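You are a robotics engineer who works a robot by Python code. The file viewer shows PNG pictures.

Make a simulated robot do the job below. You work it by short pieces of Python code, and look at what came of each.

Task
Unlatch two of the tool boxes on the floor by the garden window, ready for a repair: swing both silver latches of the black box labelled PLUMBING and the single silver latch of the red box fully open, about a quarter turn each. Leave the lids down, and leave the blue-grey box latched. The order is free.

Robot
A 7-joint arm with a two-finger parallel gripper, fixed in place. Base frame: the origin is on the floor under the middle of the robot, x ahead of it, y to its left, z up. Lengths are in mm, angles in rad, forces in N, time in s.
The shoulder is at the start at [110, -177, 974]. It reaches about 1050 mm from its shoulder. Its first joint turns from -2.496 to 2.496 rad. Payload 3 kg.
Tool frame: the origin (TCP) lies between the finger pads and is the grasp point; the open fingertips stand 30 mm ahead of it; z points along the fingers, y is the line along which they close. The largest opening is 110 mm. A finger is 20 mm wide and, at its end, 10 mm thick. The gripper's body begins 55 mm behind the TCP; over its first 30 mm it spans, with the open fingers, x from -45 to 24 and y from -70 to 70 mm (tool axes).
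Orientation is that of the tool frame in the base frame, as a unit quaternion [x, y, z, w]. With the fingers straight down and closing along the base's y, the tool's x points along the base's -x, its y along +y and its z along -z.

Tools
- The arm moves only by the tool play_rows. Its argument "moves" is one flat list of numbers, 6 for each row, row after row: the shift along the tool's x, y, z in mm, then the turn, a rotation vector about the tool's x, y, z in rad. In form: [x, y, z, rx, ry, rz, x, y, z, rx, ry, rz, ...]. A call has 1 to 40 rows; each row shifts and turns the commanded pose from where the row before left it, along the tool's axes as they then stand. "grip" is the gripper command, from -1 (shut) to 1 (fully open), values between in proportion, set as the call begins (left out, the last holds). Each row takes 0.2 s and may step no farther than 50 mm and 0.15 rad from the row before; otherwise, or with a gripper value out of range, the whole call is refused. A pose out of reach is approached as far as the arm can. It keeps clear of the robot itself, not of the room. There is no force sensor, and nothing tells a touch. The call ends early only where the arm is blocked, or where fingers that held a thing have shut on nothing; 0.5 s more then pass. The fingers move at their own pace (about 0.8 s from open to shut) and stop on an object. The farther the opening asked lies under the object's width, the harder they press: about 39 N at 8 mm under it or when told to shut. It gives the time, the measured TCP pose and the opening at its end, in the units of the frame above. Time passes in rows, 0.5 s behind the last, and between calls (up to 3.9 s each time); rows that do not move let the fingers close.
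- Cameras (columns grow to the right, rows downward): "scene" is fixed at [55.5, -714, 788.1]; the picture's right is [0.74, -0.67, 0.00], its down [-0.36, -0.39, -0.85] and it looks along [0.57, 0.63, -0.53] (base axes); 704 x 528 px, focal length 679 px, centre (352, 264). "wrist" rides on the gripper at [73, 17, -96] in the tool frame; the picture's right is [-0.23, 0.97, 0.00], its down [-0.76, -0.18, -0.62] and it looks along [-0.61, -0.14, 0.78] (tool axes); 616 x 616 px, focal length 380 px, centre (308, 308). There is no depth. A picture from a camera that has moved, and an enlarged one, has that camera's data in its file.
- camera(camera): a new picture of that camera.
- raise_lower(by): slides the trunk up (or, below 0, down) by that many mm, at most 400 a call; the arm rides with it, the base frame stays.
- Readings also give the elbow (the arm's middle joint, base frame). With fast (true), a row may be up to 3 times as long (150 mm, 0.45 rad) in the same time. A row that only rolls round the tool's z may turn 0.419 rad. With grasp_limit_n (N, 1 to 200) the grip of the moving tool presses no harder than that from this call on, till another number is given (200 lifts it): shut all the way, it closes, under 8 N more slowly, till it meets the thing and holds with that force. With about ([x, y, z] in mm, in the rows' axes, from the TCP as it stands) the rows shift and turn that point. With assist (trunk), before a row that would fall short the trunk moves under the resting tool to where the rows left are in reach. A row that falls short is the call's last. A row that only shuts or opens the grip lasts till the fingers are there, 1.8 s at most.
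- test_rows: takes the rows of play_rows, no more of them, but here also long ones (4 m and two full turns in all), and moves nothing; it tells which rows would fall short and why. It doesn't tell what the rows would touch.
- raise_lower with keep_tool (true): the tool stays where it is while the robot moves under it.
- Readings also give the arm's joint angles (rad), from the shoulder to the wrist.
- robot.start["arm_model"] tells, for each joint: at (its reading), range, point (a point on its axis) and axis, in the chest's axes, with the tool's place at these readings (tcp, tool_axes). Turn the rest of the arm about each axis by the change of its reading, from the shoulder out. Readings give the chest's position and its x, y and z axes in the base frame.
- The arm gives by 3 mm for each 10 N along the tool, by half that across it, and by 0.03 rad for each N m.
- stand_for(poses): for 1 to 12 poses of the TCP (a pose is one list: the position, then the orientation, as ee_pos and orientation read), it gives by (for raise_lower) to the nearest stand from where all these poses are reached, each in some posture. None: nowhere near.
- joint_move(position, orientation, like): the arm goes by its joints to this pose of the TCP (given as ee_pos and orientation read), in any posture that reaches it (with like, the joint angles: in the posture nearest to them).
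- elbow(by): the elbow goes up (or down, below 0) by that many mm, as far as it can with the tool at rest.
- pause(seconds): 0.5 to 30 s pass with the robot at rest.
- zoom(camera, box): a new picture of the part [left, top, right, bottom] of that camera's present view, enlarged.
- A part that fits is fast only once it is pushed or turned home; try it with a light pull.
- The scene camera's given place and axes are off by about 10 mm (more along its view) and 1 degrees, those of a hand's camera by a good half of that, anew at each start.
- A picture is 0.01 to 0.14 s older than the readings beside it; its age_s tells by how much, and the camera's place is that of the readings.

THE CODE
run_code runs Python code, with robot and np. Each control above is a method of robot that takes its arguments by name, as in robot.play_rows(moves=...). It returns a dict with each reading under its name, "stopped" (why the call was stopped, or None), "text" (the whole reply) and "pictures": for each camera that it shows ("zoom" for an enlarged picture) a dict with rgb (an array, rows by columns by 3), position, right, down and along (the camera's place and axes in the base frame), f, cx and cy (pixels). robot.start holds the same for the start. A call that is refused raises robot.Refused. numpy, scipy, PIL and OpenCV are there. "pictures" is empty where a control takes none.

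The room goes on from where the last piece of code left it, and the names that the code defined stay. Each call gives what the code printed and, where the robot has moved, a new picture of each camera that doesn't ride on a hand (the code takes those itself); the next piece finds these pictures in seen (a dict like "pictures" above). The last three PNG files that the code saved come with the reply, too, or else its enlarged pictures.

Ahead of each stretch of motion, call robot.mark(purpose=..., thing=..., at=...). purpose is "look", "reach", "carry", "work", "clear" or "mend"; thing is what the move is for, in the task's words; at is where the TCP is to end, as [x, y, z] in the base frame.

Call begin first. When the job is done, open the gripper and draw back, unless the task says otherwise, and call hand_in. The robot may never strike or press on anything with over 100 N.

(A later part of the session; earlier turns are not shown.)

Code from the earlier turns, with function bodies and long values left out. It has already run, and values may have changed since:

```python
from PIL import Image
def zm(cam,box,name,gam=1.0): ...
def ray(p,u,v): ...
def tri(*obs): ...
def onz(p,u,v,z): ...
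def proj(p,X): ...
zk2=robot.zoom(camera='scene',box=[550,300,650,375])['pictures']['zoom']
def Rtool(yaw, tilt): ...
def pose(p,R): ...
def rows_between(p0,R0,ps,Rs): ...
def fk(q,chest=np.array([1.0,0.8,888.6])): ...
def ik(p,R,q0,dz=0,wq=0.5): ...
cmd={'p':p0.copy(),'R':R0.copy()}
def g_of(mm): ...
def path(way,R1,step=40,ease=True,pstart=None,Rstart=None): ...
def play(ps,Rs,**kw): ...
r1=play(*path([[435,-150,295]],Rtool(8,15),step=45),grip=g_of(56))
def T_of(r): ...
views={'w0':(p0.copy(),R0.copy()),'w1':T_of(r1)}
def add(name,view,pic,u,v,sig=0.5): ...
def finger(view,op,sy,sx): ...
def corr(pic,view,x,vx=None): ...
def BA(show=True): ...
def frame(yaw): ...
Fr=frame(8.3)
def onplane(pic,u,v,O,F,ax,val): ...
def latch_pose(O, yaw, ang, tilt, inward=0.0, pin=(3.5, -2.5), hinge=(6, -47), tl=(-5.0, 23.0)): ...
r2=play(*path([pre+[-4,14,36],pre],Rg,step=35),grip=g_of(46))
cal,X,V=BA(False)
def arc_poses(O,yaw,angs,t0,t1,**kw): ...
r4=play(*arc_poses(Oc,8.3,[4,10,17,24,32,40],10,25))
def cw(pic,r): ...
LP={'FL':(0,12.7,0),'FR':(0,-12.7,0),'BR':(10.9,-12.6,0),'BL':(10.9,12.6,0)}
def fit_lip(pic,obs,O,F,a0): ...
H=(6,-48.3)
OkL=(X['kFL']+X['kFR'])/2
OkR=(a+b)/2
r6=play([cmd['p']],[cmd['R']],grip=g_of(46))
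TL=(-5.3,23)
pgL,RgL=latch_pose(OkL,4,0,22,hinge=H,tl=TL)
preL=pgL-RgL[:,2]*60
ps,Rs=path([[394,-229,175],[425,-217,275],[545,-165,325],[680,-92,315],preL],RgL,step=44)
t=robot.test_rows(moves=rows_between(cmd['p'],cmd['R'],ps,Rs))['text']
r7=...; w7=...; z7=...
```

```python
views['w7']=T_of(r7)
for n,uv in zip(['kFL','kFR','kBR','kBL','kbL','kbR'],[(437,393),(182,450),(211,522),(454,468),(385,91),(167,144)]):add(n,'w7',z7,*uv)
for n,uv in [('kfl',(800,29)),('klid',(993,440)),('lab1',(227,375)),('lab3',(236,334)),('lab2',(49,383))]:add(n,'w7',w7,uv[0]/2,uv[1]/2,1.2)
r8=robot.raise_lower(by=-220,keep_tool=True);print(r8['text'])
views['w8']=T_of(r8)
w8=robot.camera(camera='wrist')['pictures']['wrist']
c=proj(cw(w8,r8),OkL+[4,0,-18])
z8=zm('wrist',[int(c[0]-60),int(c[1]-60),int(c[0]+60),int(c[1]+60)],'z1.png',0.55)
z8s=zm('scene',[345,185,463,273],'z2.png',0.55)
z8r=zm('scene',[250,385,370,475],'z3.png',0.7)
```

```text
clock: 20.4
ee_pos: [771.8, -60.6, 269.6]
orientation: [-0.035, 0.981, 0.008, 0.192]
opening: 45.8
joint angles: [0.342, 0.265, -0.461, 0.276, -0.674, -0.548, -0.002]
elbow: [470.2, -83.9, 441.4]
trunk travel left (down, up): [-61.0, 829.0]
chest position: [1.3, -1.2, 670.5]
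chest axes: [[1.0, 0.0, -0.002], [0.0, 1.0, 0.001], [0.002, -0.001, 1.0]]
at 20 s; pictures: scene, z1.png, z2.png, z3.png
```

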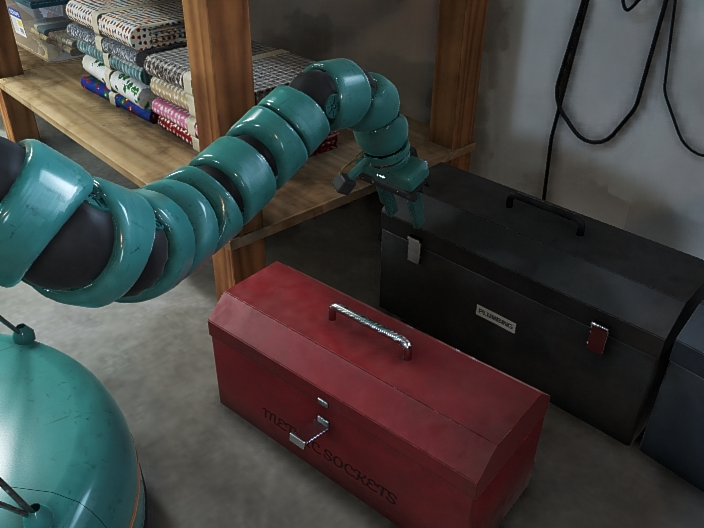

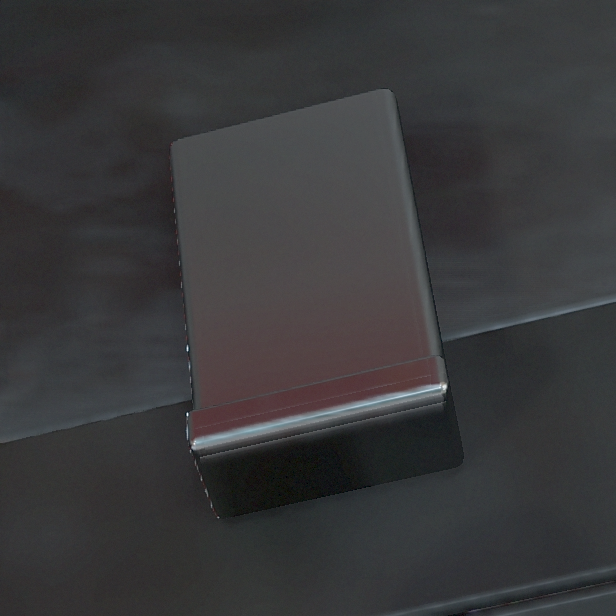

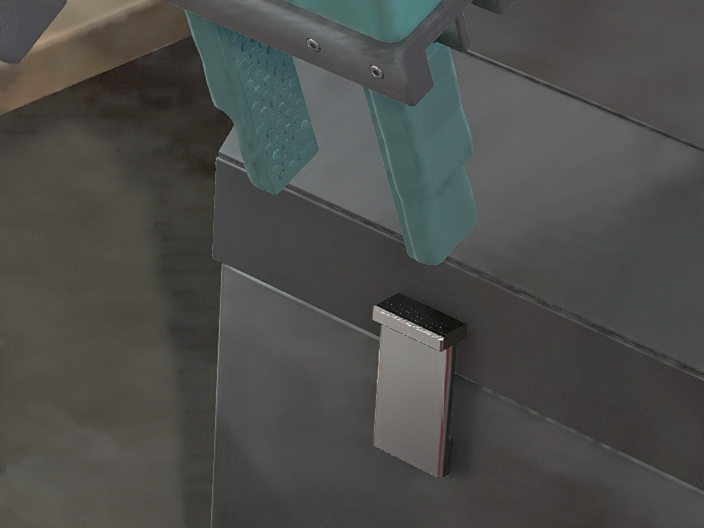

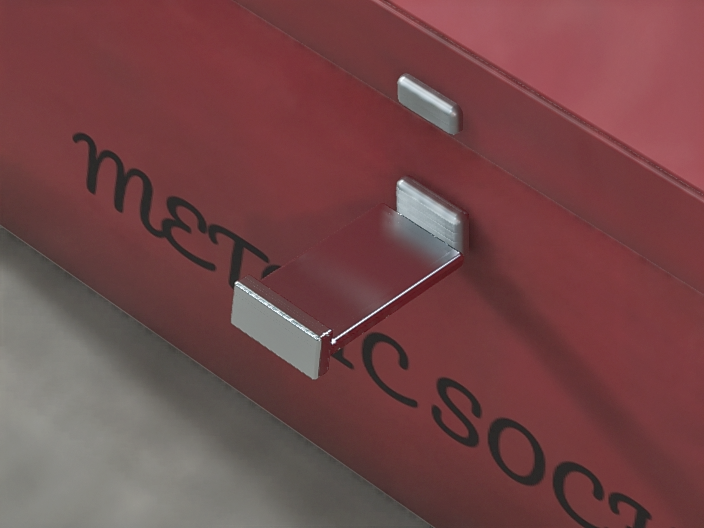

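```python
for n,uv in zip(['kFL','kFR','kBR','kBL','kbL','kbR'],[(445,388),(191,446),(219,518),(462,464),(392,88),(174,140)]):add(n,'w8',z8,*uv)
add(finger('w8',45.8,1,1),'s',z8s,276,196,.5);add(finger('w8',45.8,1,-1),'s',z8s,319,150,.5)
cal,X,V=BA(False)
OkL=(X['kFL']+X['kFR'])/2;print(OkL,V['w8'][:3])
zk2c=corr(zk2,'s',cal);a=onz(zk2c,292,158,OkL[2]);b=onz(zk2c,409,211,OkL[2]);OkR=(a+b)/2;d=OkL-OkR;yk=np.degrees(np.arctan2(-d[0],d[1]));print(OkR,yk)
Fk=frame(yk)
for n in X:
    if n[0] in 'kl':print(n,Fk.T@(X[n]-OkL))
c=corr(z8r,'s',cal);Or=(X['rFL']+X['rFR'])/2
a=onplane(c,460,254,Or,Fr,1,-12.3);b=onplane(c,333,342,Or,Fr,1,-12.3);print('red angle',np.degrees(np.arctan2(a[0]-b[0],b[2]-a[2])))
ps,Rs=arc_poses(OkL,yk,[0,20,40,60,75,88],22,22,hinge=H,tl=TL)
print(robot.test_rows(moves=rows_between(cmd['p'],cmd['R'],ps,Rs))['text'],ps[0],Fk.T@(ps[0]+Rs[0]@[-10,0,30]-OkL))
ps,Rs=arc_poses(OkR,yk,[0,20,40,60,75,88],22,22,hinge=H,tl=TL)
print(robot.test_rows(moves=rows_between(cmd['p'],cmd['R'],[ps[0]-Rs[0][:,2]*60]+ps,[Rs[0]]+Rs))['text'])
```

```text
scene [-1.8 -3.   1.5] [-1.4  0.4 -0. ] wrist [ 2.  -2.8  1.6] [-0.4 -0.1  0.4] rms 0.6785226151873194
big f_w1_-1_1 w1 [3.3 0. ]
big f_w1_-1_-1 w1 [3.8 0.2]
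big f_w1_1_1 w1 [ 3.7 -0.3]
big rt3 w0 [-0.2  2.5]
big f_w2_-1_1 w2 [-2.8  0. ]
big f_w2_-1_-1 w2 [-1.5  3. ]
big f_w2_1_1 w2 [-3.4  0.1]
[805.7 -59.1 194.1] [-0.  -0.2  0.2]
[ 828.6 -399.3  194.1] 3.8534804434917356
kBL [11.3 12.7 -0.4]
kBR [ 11.  -12.5   0. ]
kFL [-0.  12.6  0. ]
kFR [  0.  -12.6  -0. ]
kbL [  4.2  12.7 -49.2]
kbR [  4.3 -12.1 -49.5]
kfl [  15.9   84.6 -193.9]
klid [11.3 84.4 17.7]
lab1 [  13.1 -132.   -76.3]
lab2 [  14.1 -209.2  -98.3]
lab3 [  12.9 -132.4  -96.7]
red angle 80.35906681252732
every row is in reach [795.7 -59.8 210.9] [10.5 -0.  -7.2]
every row is in reach
at 20 s; pictures: scene
```

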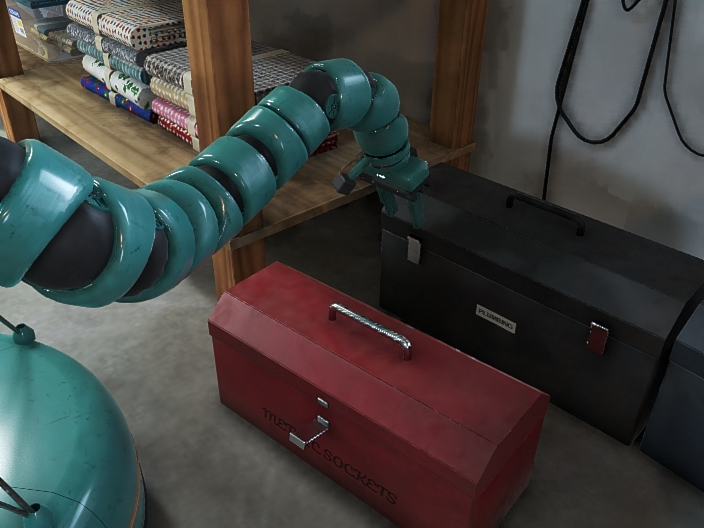

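```python
cmd['p']=np.array([771.6,-60.2,268.9])
OcL=OkL+np.array([-1.2,0,-0.3])
pgL,RgL=latch_pose(OcL,yk,0,22,hinge=H,tl=TL)
robot.mark(purpose='reach',thing='left silver latch of the black box labelled PLUMBING',at=[float(v) for v in pgL])
r9=play(*path([pgL],RgL,step=18))
p,R=T_of(r9);print('corner',Fk.T@(p+R@[-10,0,30]-OkL))
r9=play([pgL],[RgL],grip=-1)
p,R=T_of(r9);print('corner',Fk.T@(p+R@[-10,0,30]-OkL))
z9=zm('wrist',[230,160,410,340],'z1.png',0.6)
z9s=zm('scene',[350,200,468,288],'z2.png',0.6)
```

```text
clock: 22.1
ee_pos: [792.9, -59.8, 210.4]
orientation: [-0.035, 0.981, 0.008, 0.192]
opening: 45.8
joint angles: [0.368, 0.298, -0.401, 0.187, -0.529, -0.466, 0.129]
elbow: [489.0, -107.5, 425.8]
joints allow a turn about the tool's z of: [2.793, -3.491]
trunk travel left (down, up): [-61.0, 829.0]
chest position: [1.4, -1.2, 670.6]
chest axes: [[1.0, 0.0, -0.0021], [0.0, 1.0, 0.0011], [0.0021, -0.0011, 1.0]]
err [-1.6 -0.  -0.2] [ 0.1 -0.1  0.3]
corner [ 7.7  0.3 -7.7]
clock: 24.4
ee_pos: [792.7, -59.5, 210.0]
orientation: [-0.031, 0.981, 0.007, 0.19]
opening: 25.8
joint angles: [0.365, 0.3, -0.4, 0.187, -0.527, -0.468, 0.14]
elbow: [491.2, -107.2, 426.9]
joints allow a turn about the tool's z of: [2.793, -3.491]
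trunk travel left (down, up): [-61.0, 829.0]
chest position: [1.2, -1.2, 670.6]
chest axes: [[1.0, -0.0001, -0.0019], [0.0001, 1.0, 0.0011], [0.0019, -0.0011, 1.0]]
err [-1.8  0.3 -0.6] [ 0.1  0.1 -0.2]
corner [ 7.5  0.4 -8.2]
at 24 s; pictures: scene, z1.png, z2.png
```

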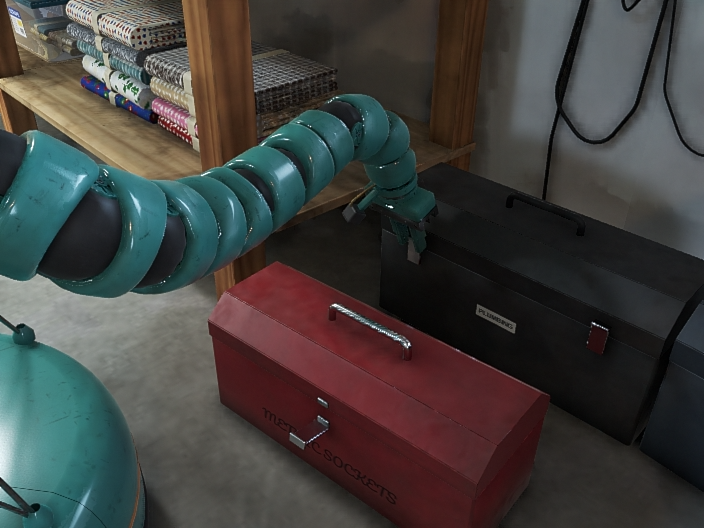

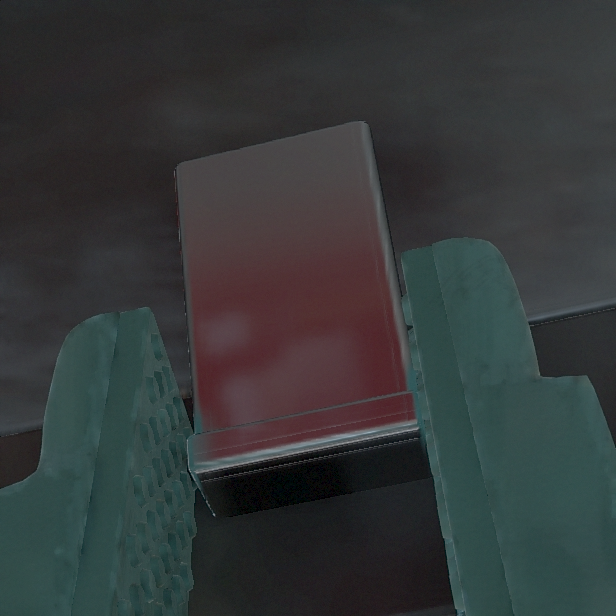

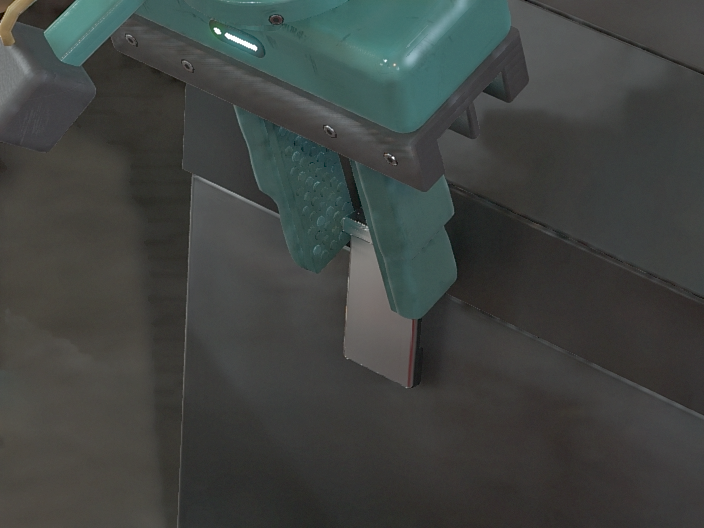

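```python
ANG=[3,8,15,23,32,41,50,59,68,76,82,86,89]
ps,Rs=arc_poses(OcL,yk,ANG,22,22,hinge=H,tl=TL)
ps=[p+np.array([1.5*min(a/50,1),0,0]) for p,a in zip(ps,ANG)]
robot.mark(purpose='work',thing='left silver latch of the black box labelled PLUMBING',at=[float(v) for v in ps[-1]])
r10=play(ps,Rs)
z10=zm('wrist',[210,160,420,370],'z1.png',0.6)
z10s=zm('scene',[335,215,453,303],'z2.png',0.6)
```

```text
clock: 27.1
ee_pos: [755.7, -62.3, 168.3]
orientation: [-0.033, 0.981, 0.007, 0.191]
opening: 25.8
joint angles: [0.333, 0.223, -0.407, 0.246, -0.632, -0.469, 0.021]
elbow: [451.0, -87.7, 380.6]
joints allow a turn about the tool's z of: [2.967, -3.491]
trunk travel left (down, up): [-61.0, 829.0]
chest position: [0.9, 0.0, 671.2]
chest axes: [[1.0, 0.0, -0.001], [0.0, 1.0, 0.0009], [0.001, -0.0009, 1.0]]
err [-0.1  0.2  5.2] [ 0.1 -0.   0. ]
at 27 s; pictures: scene, z1.png, z2.png
```

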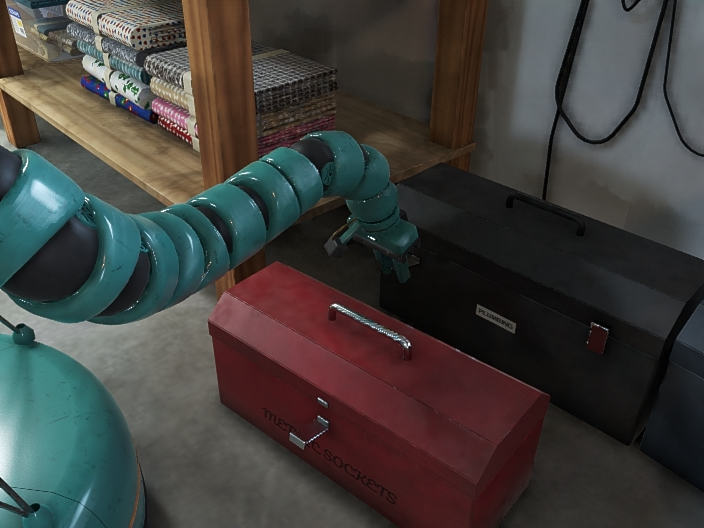

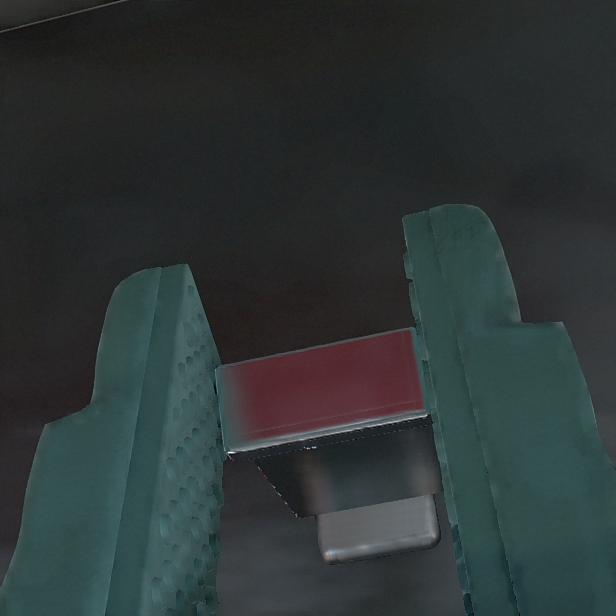

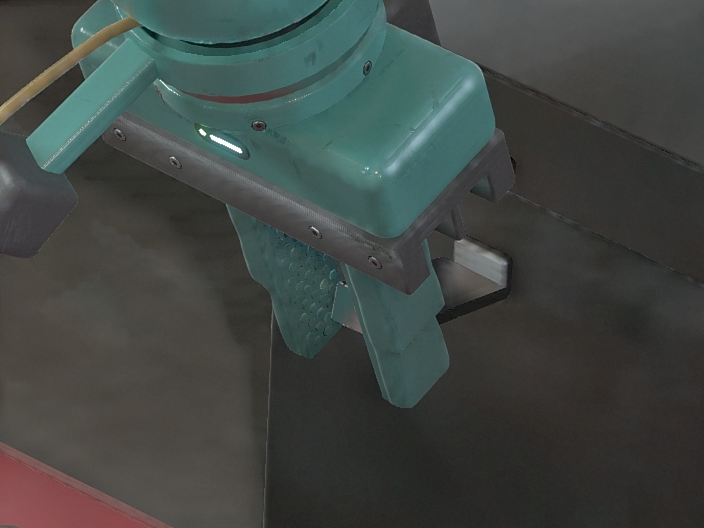

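```python
x,e=fit_lip(cw(z10,r10),{'FL':(413,327),'FR':(218,367),'BR':(228,453),'BL':(427,413)},OkL,Fk,80);print(x,e,np.degrees(np.arctan2(6-x[0],x[2]+48.5))-7.05)
c=corr(z10s,'s',cal);a=onplane(c,505,287,OkL,Fk,1,-12.3);b=onplane(c,446,308,OkL,Fk,1,-12.3);print(np.degrees(np.arctan2(a[0]-b[0],b[2]-a[2])))
pgR,RgR=latch_pose(OkR,yk,0,22,hinge=H,tl=TL);preR=pgR-RgR[:,2]*42;print(pgR,preR,cmd['p'])
ps,Rs=path([[749,-64,195],[752,-95,240],[775,-230,268],[794,-360,266],preR],RgR,step=44)
print(np.array(ps));print(robot.test_rows(moves=rows_between(cmd['p'],cmd['R'],ps,Rs))['text'])
```

```text
[-41.5  -0.3 -46.3  71.2] [-0.3  1.  -2.2  1.2  1.3 -1.9  1.1 -0.3] 80.24395433345862
78.68010193331834
[ 818.6 -400.   210.9] [ 802.9 -401.1  249.9] [755.8 -62.5 163.1]
[[ 752.   -62.1  178.1]
 [ 748.5  -65.6  200.5]
 [ 749.5  -80.7  226.3]
 [ 754.3 -107.5  248.4]
 [ 760.7 -142.2  261.2]
 [ 767.6 -182.4  266.2]
 [ 774.3 -225.   267.8]
 [ 780.  -266.4  270.4]
 [ 785.1 -304.7  272.3]
 [ 790.1 -338.3  270.4]
 [ 795.2 -366.1  264.2]
 [ 799.8 -387.2  256. ]
 [ 802.9 -401.1  249.9]]
every row is in reach
at 27 s; pictures: scene
```

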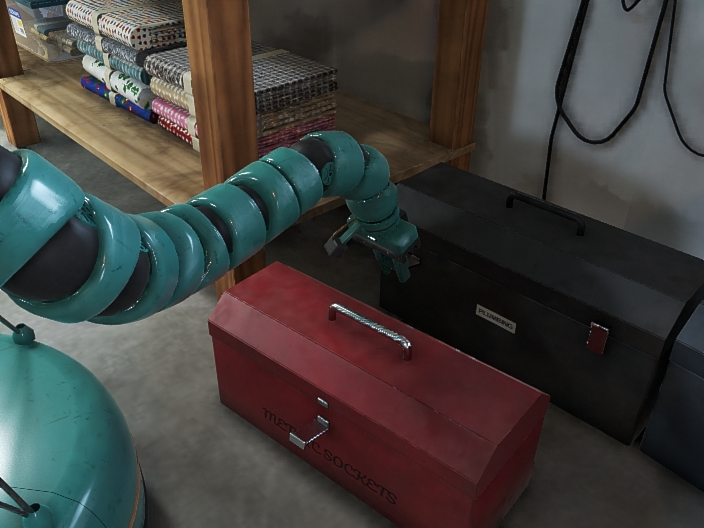

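```python
robot.mark(purpose='clear',thing='left silver latch of the black box labelled PLUMBING',at=[749,-64,195])
r11=play([cmd['p']],[cmd['R']],grip=g_of(46))
robot.mark(purpose='reach',thing='right silver latch of the black box labelled PLUMBING',at=[float(v) for v in pgR])
r12=play(ps,Rs)
views['w12']=T_of(r12)
w12=robot.camera(camera='wrist')['pictures']['wrist']
Image.fromarray((255*(w12['rgb']/255.)**0.6).astype(np.uint8)).save('w1.png')
c=proj(cw(w12,r12),OkR+[4,0,-18])
z12=zm('wrist',[int(c[0]-65),int(c[1]-65),int(c[0]+65),int(c[1]+65)],'z1.png',0.55)
z12s=zm('scene',[535,275,653,363],'z2.png',0.55)
for k in LP:print(k,proj(cw(z12,r12),OkR+Fk@np.array(LP[k])))
```

```text
clock: 28.7
ee_pos: [757.3, -62.2, 163.0]
orientation: [-0.034, 0.981, 0.007, 0.191]
opening: 45.9
joint angles: [0.339, 0.223, -0.403, 0.243, -0.625, -0.464, 0.024]
elbow: [451.6, -89.1, 381.2]
joints allow a turn about the tool's z of: [2.967, -3.491]
trunk travel left (down, up): [-61.0, 829.0]
chest position: [0.3, -1.2, 672.1]
chest axes: [[1.0, 0.0, -0.0019], [0.0, 1.0, 0.001], [0.0019, -0.001, 1.0]]
err [ 1.5  0.3 -0.1] [ 0.  -0.   0.1]
clock: 32.3
ee_pos: [803.1, -401.6, 249.5]
orientation: [-0.033, 0.981, 0.008, 0.191]
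opening: 45.9
joint angles: [0.791, 0.387, -0.293, 0.133, -0.093, -0.463, -0.354]
elbow: [503.0, -352.2, 474.4]
joints allow a turn about the tool's z of: [3.316, -2.618]
trunk travel left (down, up): [-61.0, 829.0]
chest position: [0.9, -1.8, 669.1]
chest axes: [[1.0, 0.0, -0.0021], [0.0, 1.0, 0.0022], [0.0021, -0.0022, 1.0]]
err [ 0.2 -0.5 -0.4] [ 0.2 -0.   0. ]
FL [455.5 388.4]
FR [193.8 447. ]
BR [222.6 515.1]
BL [469.1 461.4]
at 32 s; pictures: scene, w1.png, z1.png, z2.png
```

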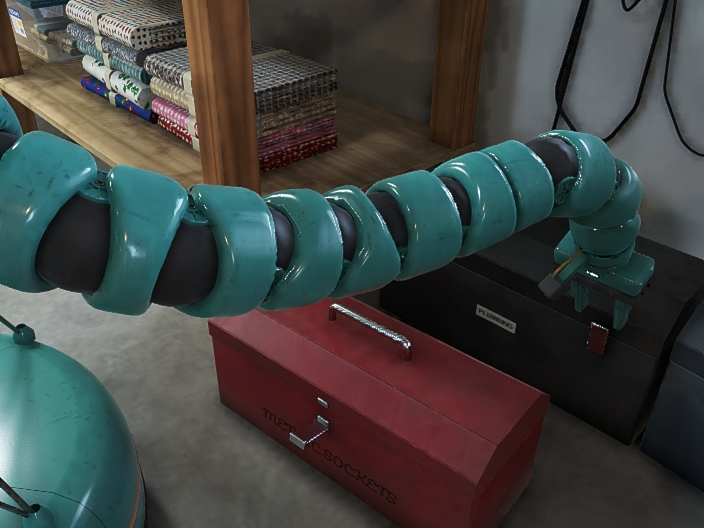

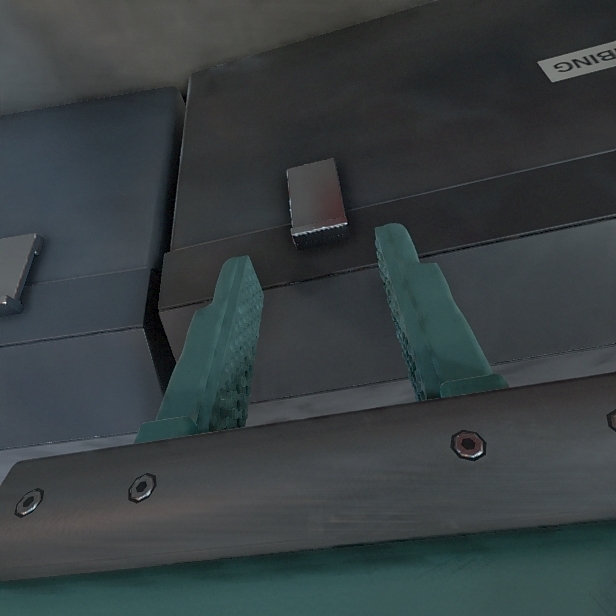

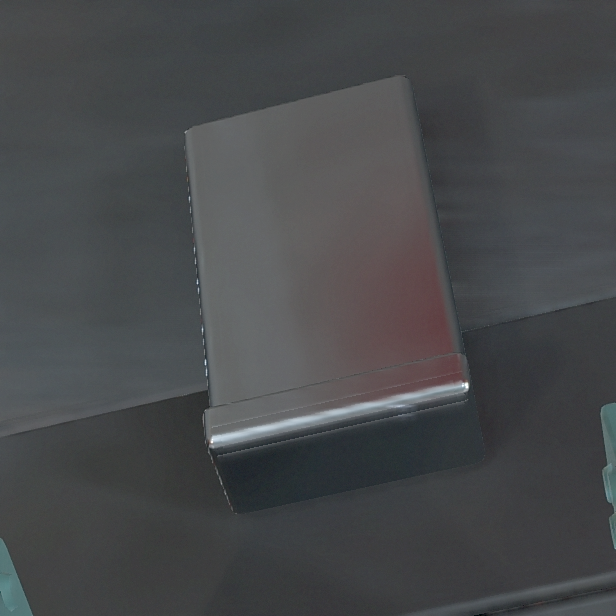

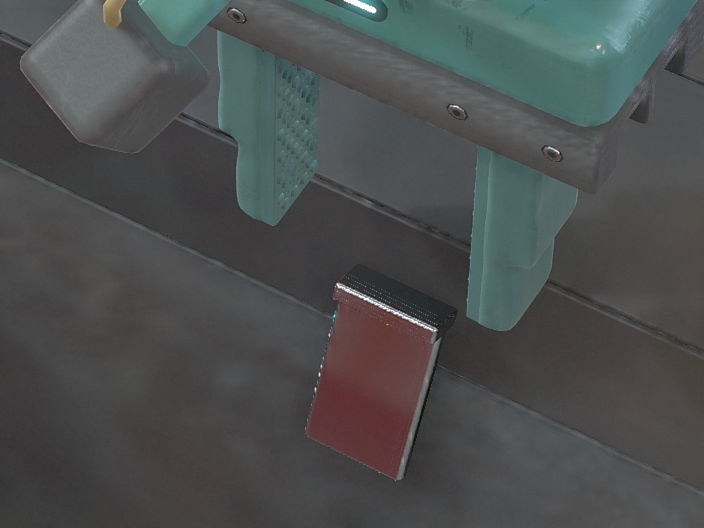

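```python
for n,a,b in zip(['qFL','qFR','qBR','qBL','qbL','qbR'],[(467,386),(210,443),(235,514),(482,459),(404,75),(188,130)],[(337,285),(437,330),(457,309),(358,264),(307,434),(399,480)]):
    add(n,'w12',z12,*a);add(n,'s',z12s,*b)
add(finger('w12',45.9,1,1),'s',z12s,275,227,.5);add(finger('w12',45.9,1,-1),'s',z12s,315,174,.5)
cal,X,V=BA(False)
OkR=(X['qFL']+X['qFR'])/2;print(OkR,V['w12'][:3])
OcR=OkR-V['w12'][:3]+np.array([-0.8,0.3,0])
pgR,RgR=latch_pose(OcR,yk,0,22,hinge=H,tl=TL)
robot.mark(purpose='reach',thing='right silver latch of the black box labelled PLUMBING',at=[float(v) for v in pgR])
r13=play(*path([pgR],RgR,step=16))
p,R=T_of(r13);print('corner',Fk.T@(p+R@[-10,0,30]-OkR))
r13=play([pgR],[RgR],grip=-1)
p,R=T_of(r13);print('corner',Fk.T@(p+R@[-10,0,30]-OkR))
z13=zm('wrist',[230,160,410,340],'z1.png',0.6)
z13s=zm('scene',[535,285,653,373],'z2.png',0.6)
```

```text
scene [-1.9 -1.2 -0.1] [-1.4  0.3 -0. ] wrist [ 2.  -2.7  1.7] [-0.4 -0.1  0.4] rms 0.649290864870026
big f_w1_-1_1 w1 [3.2 0. ]
big f_w1_-1_-1 w1 [3.7 0.2]
big f_w1_1_1 w1 [ 3.7 -0.3]
big rt3 w0 [-0.2  2.6]
big f_w2_-1_1 w2 [-2.9 -0. ]
big f_w2_-1_-1 w2 [-1.6  3. ]
big f_w2_1_1 w2 [-3.4  0.1]
[ 829.5 -398.2  193.3] [ 0.1 -0.2 -0. ]
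clock: 33.6
ee_pos: [818.4, -398.4, 210.0]
orientation: [-0.033, 0.981, 0.008, 0.191]
opening: 45.9
joint angles: [0.663, 0.447, -0.204, 0.017, 0.045, -0.354, -0.367]
elbow: [524.1, -354.6, 491.2]
joints allow a turn about the tool's z of: [3.665, -2.618]
trunk travel left (down, up): [-61.0, 829.0]
chest position: [1.0, -1.8, 669.1]
chest axes: [[1.0, -0.0002, -0.0022], [0.0002, 1.0, 0.0023], [0.0022, -0.0023, 1.0]]
err [-0.2  0.  -0.2] [ 0.2 -0.   0. ]
corner [ 9.5  0.7 -7.4]
clock: 35.4
ee_pos: [818.6, -398.5, 209.7]
orientation: [-0.033, 0.981, 0.008, 0.191]
opening: 26.1
joint angles: [0.663, 0.447, -0.202, 0.017, 0.045, -0.354, -0.367]
elbow: [524.1, -354.6, 491.2]
joints allow a turn about the tool's z of: [3.665, -2.618]
trunk travel left (down, up): [-61.0, 829.0]
chest position: [1.1, -1.9, 669.0]
chest axes: [[1.0, 0.0, -0.0024], [0.0, 1.0, 0.0023], [0.0024, -0.0023, 1.0]]
err [-0.  -0.1 -0.5] [ 0.2 -0.   0. ]
corner [ 9.7  0.5 -7.7]
at 35 s; pictures: scene, z1.png, z2.png
```

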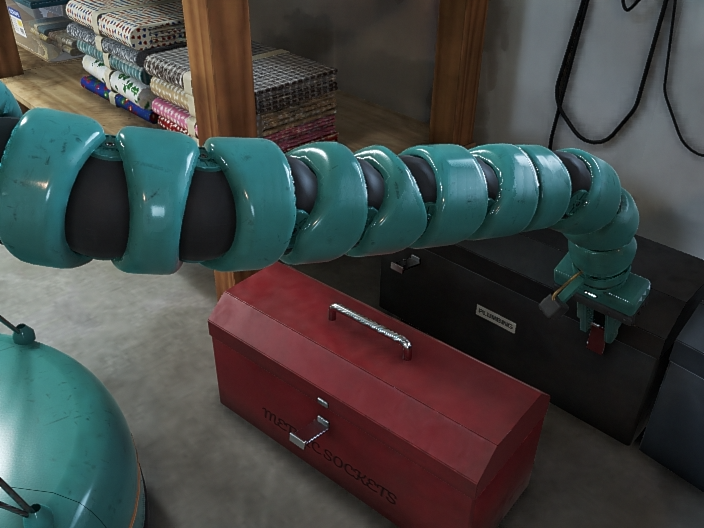

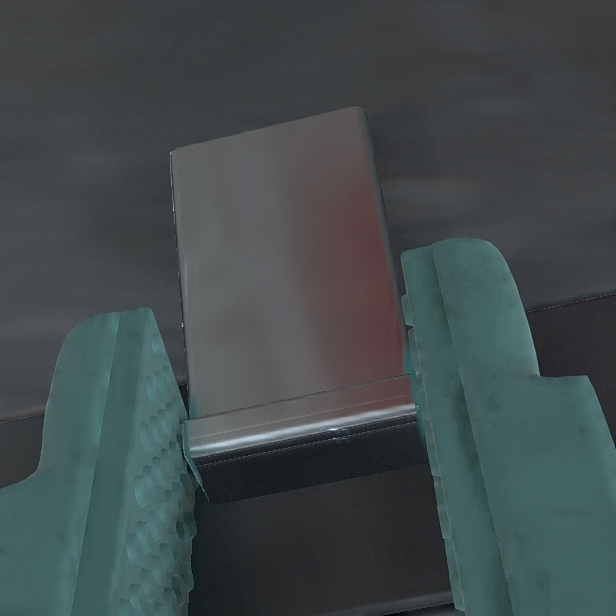

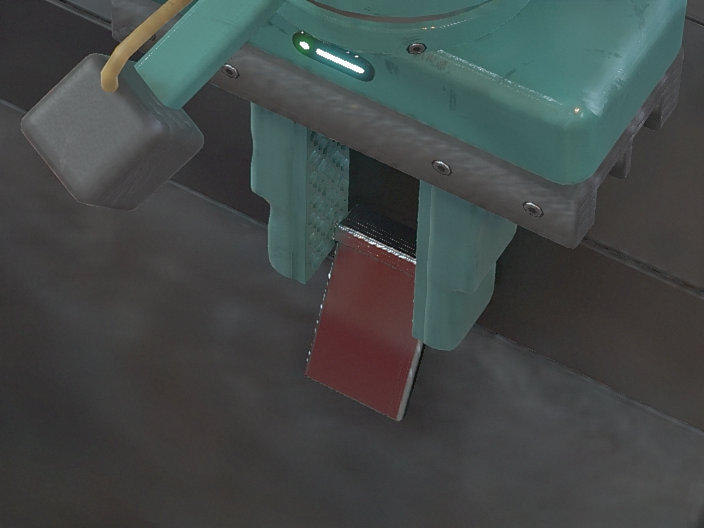

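```python
ps,Rs=arc_poses(OcR,yk,ANG,22,22,hinge=H,tl=TL)
ps=[p+np.array([0.5*min(a/50,1),0,0]) for p,a in zip(ps,ANG)]
robot.mark(purpose='work',thing='right silver latch of the black box labelled PLUMBING',at=[float(v) for v in ps[-1]])
r14=play(ps,Rs)
z14=zm('wrist',[210,160,420,370],'z1.png',0.6)
z14s=zm('scene',[515,300,633,388],'z2.png',0.6)
```

```text
clock: 38.4
ee_pos: [780.1, -400.9, 167.5]
orientation: [-0.033, 0.98, 0.006, 0.195]
opening: 26.1
joint angles: [0.929, 0.38, -0.351, 0.051, -0.143, -0.356, -0.347]
elbow: [484.7, -359.9, 443.1]
joints allow a turn about the tool's z of: [3.316, -2.618]
trunk travel left (down, up): [-61.0, 829.0]
chest position: [0.3, 0.0, 668.6]
chest axes: [[1.0, 0.0001, -0.0006], [-0.0001, 1.0, 0.0016], [0.0006, -0.0016, 1.0]]
err [1.2 0.2 4.9] [-0.  -0.5 -0. ]
at 38 s; pictures: scene, z1.png, z2.png
```

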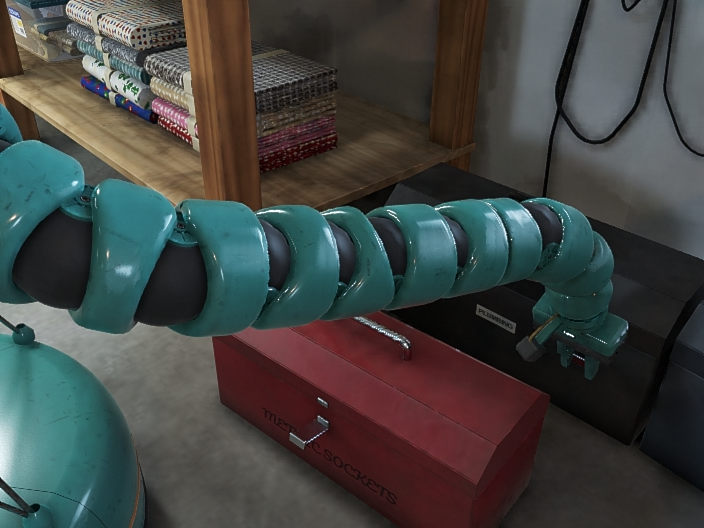

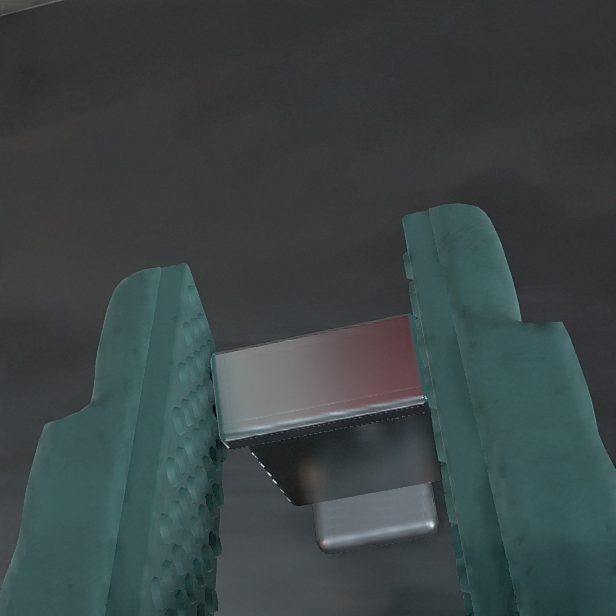

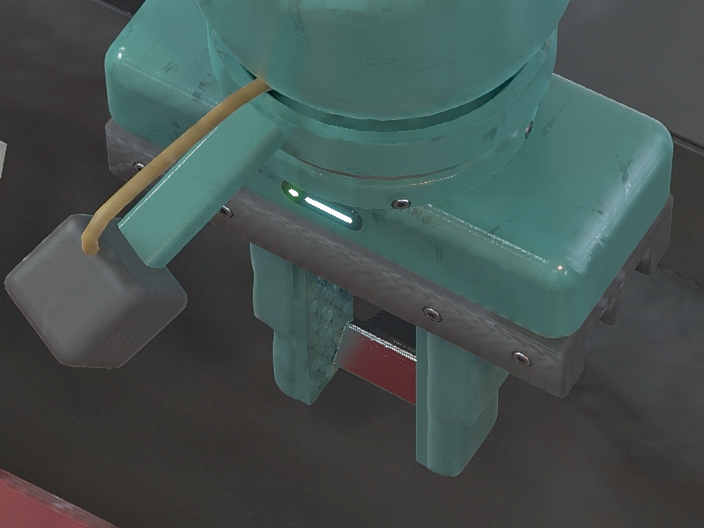

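```python
x,e=fit_lip(cw(z14,r14),{'FL':(411,314),'FR':(214,354),'BR':(224,440),'BL':(425,399)},OkR,Fk,80);ang=np.degrees(np.arctan2(6-x[0],x[2]+48.5))-7.05;print(x,ang)
if ang>77:
    robot.mark(purpose='clear',thing='right silver latch of the black box labelled PLUMBING',at=[float(v) for v in cmd['p']+[0,0,220]])
    r15=play([cmd['p']],[cmd['R']],grip=1)
    r16=robot.raise_lower(by=220);print(r16['text'])
    fL=zm('scene',[335,215,453,303],'z1.png',0.6)
    fR=zm('scene',[530,305,648,393],'z2.png',0.6)
    w16=robot.camera(camera='wrist')['pictures']['wrist']
    Image.fromarray((255*(w16['rgb']/255.)**0.6).astype(np.uint8)).resize((1232,1232),Image.LANCZOS).save('w1.png')
```

```text
[-41.   -0.9 -46.5  73.2] 80.49304210390197
clock: 39.8
ee_pos: [779.4, -400.4, 162.2]
orientation: [-0.035, 0.981, 0.008, 0.19]
opening: 109.5
joint angles: [0.909, 0.386, -0.339, 0.044, -0.127, -0.351, -0.351]
elbow: [486.0, -361.6, 444.0]
joints allow a turn about the tool's z of: [3.316, -2.618]
trunk travel left (down, up): [-61.0, 829.0]
chest position: [0.4, -2.3, 668.9]
chest axes: [[1.0, 0.0, -0.002], [0.0, 1.0, 0.0023], [0.002, -0.0023, 1.0]]
err [ 0.5  0.7 -0.4] [0.1 0.1 0.3]
clock: 43.3
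ee_pos: [780.1, -400.6, 382.7]
orientation: [-0.035, 0.981, 0.008, 0.19]
opening: 109.5
joint angles: [0.911, 0.386, -0.34, 0.042, -0.127, -0.349, -0.349]
elbow: [484.5, -364.6, 666.0]
trunk travel left (down, up): [-281.0, 609.0]
chest position: [1.8, -1.9, 889.5]
chest axes: [[1.0, 0.0, -0.002], [0.0, 1.0, 0.0023], [0.002, -0.0023, 1.0]]
at 43 s; pictures: scene, z1.png, z2.png, w1.png
```

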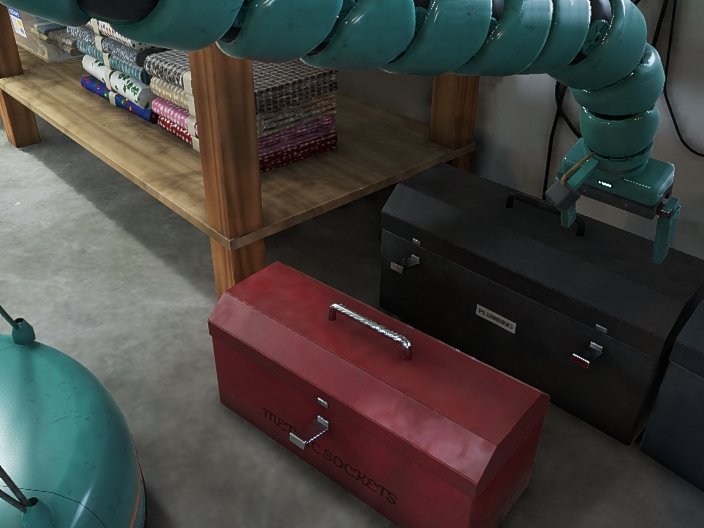

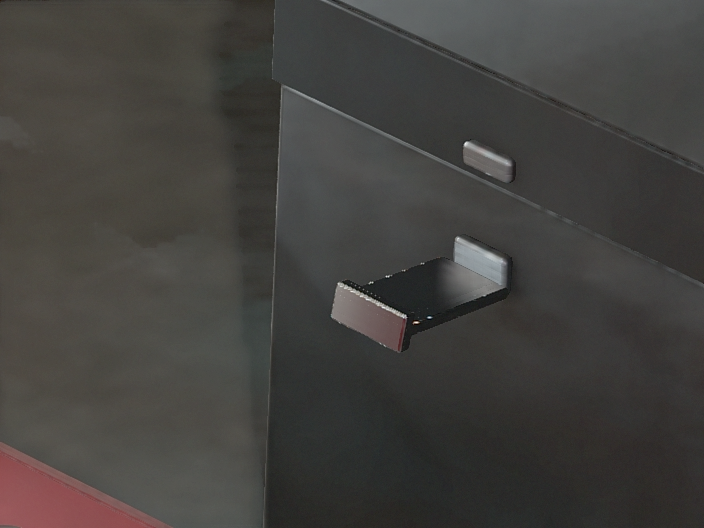

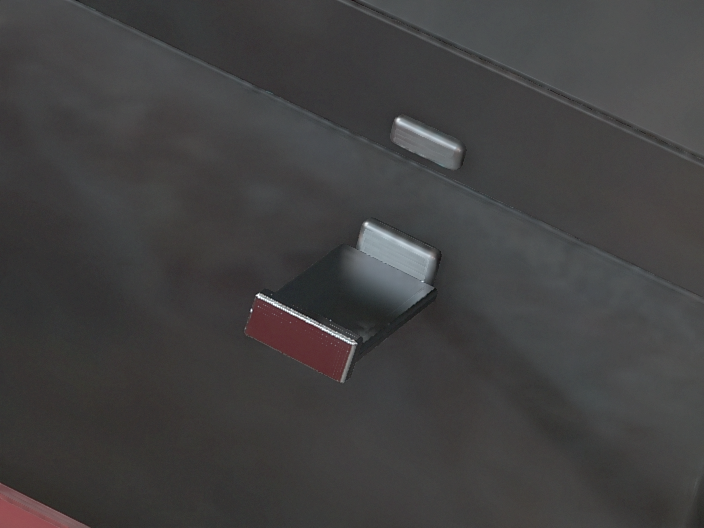

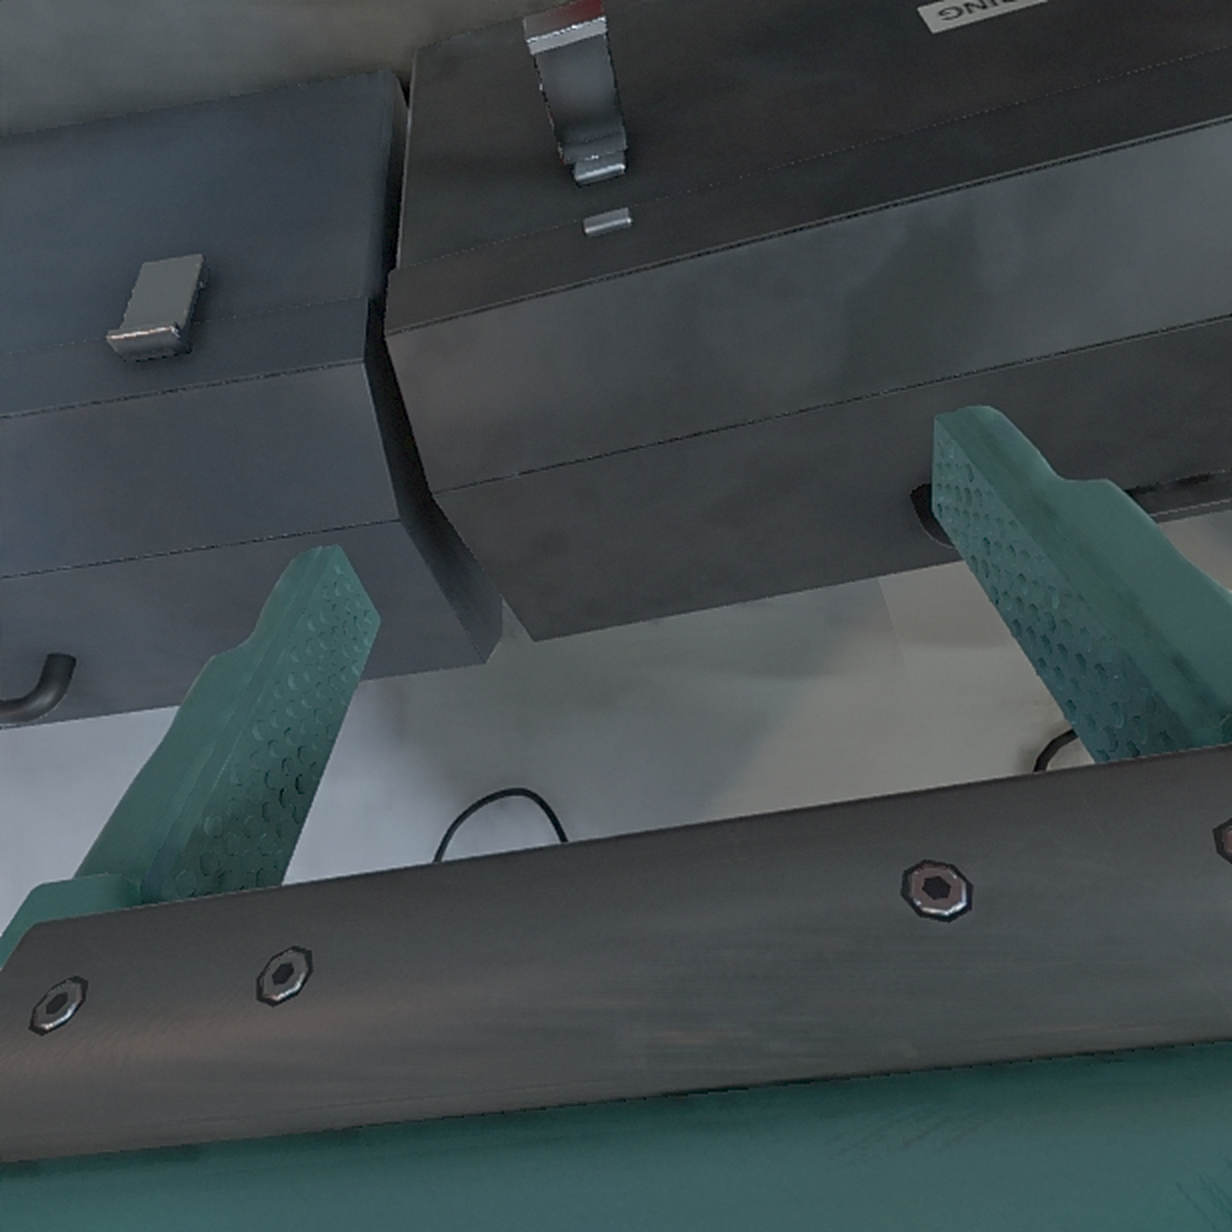

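```python
fr=zm('scene',[250,385,370,475],'z3.png',0.7)
OkL=(X['kFL']+X['kFR'])/2;Or=(X['rFL']+X['rFR'])/2
for nm,pic,O,F,uv in [('black left',fL,OkL,Fk,(406,316)),('black right',fR,OkR,Fk,(355,343)),('red',fr,Or,Fr,(322,337))]:
    q=onplane(corr(pic,'s',cal),*uv,O,F,1,-12.6)
    print(nm,q,round(np.degrees(np.arctan2(6-q[0],q[2]+48.5)-np.arctan2(6-10.9,48.5)),1))
```

```text
black left [-39.2 -12.6 -34.9] 79.1
black right [-40.5 -12.6 -33.9] 78.4
red [-39.5 -12.6 -33.8] 77.9
at 43 s; pictures: z3.png
```

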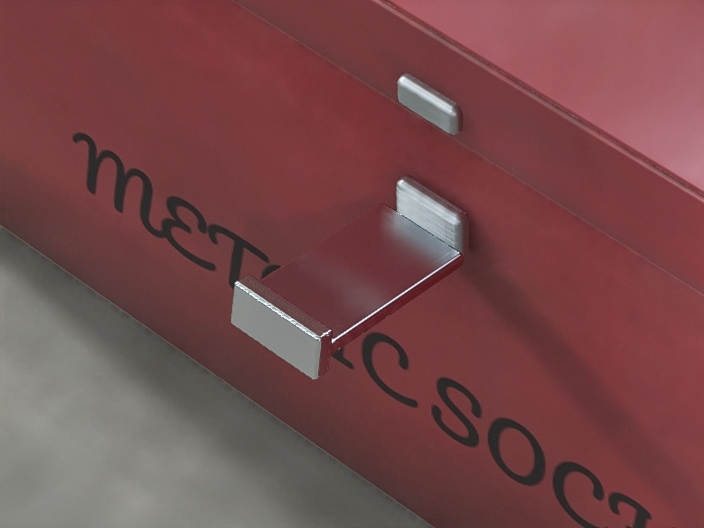

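Request:
hand_in()

```text
Handed in.
```

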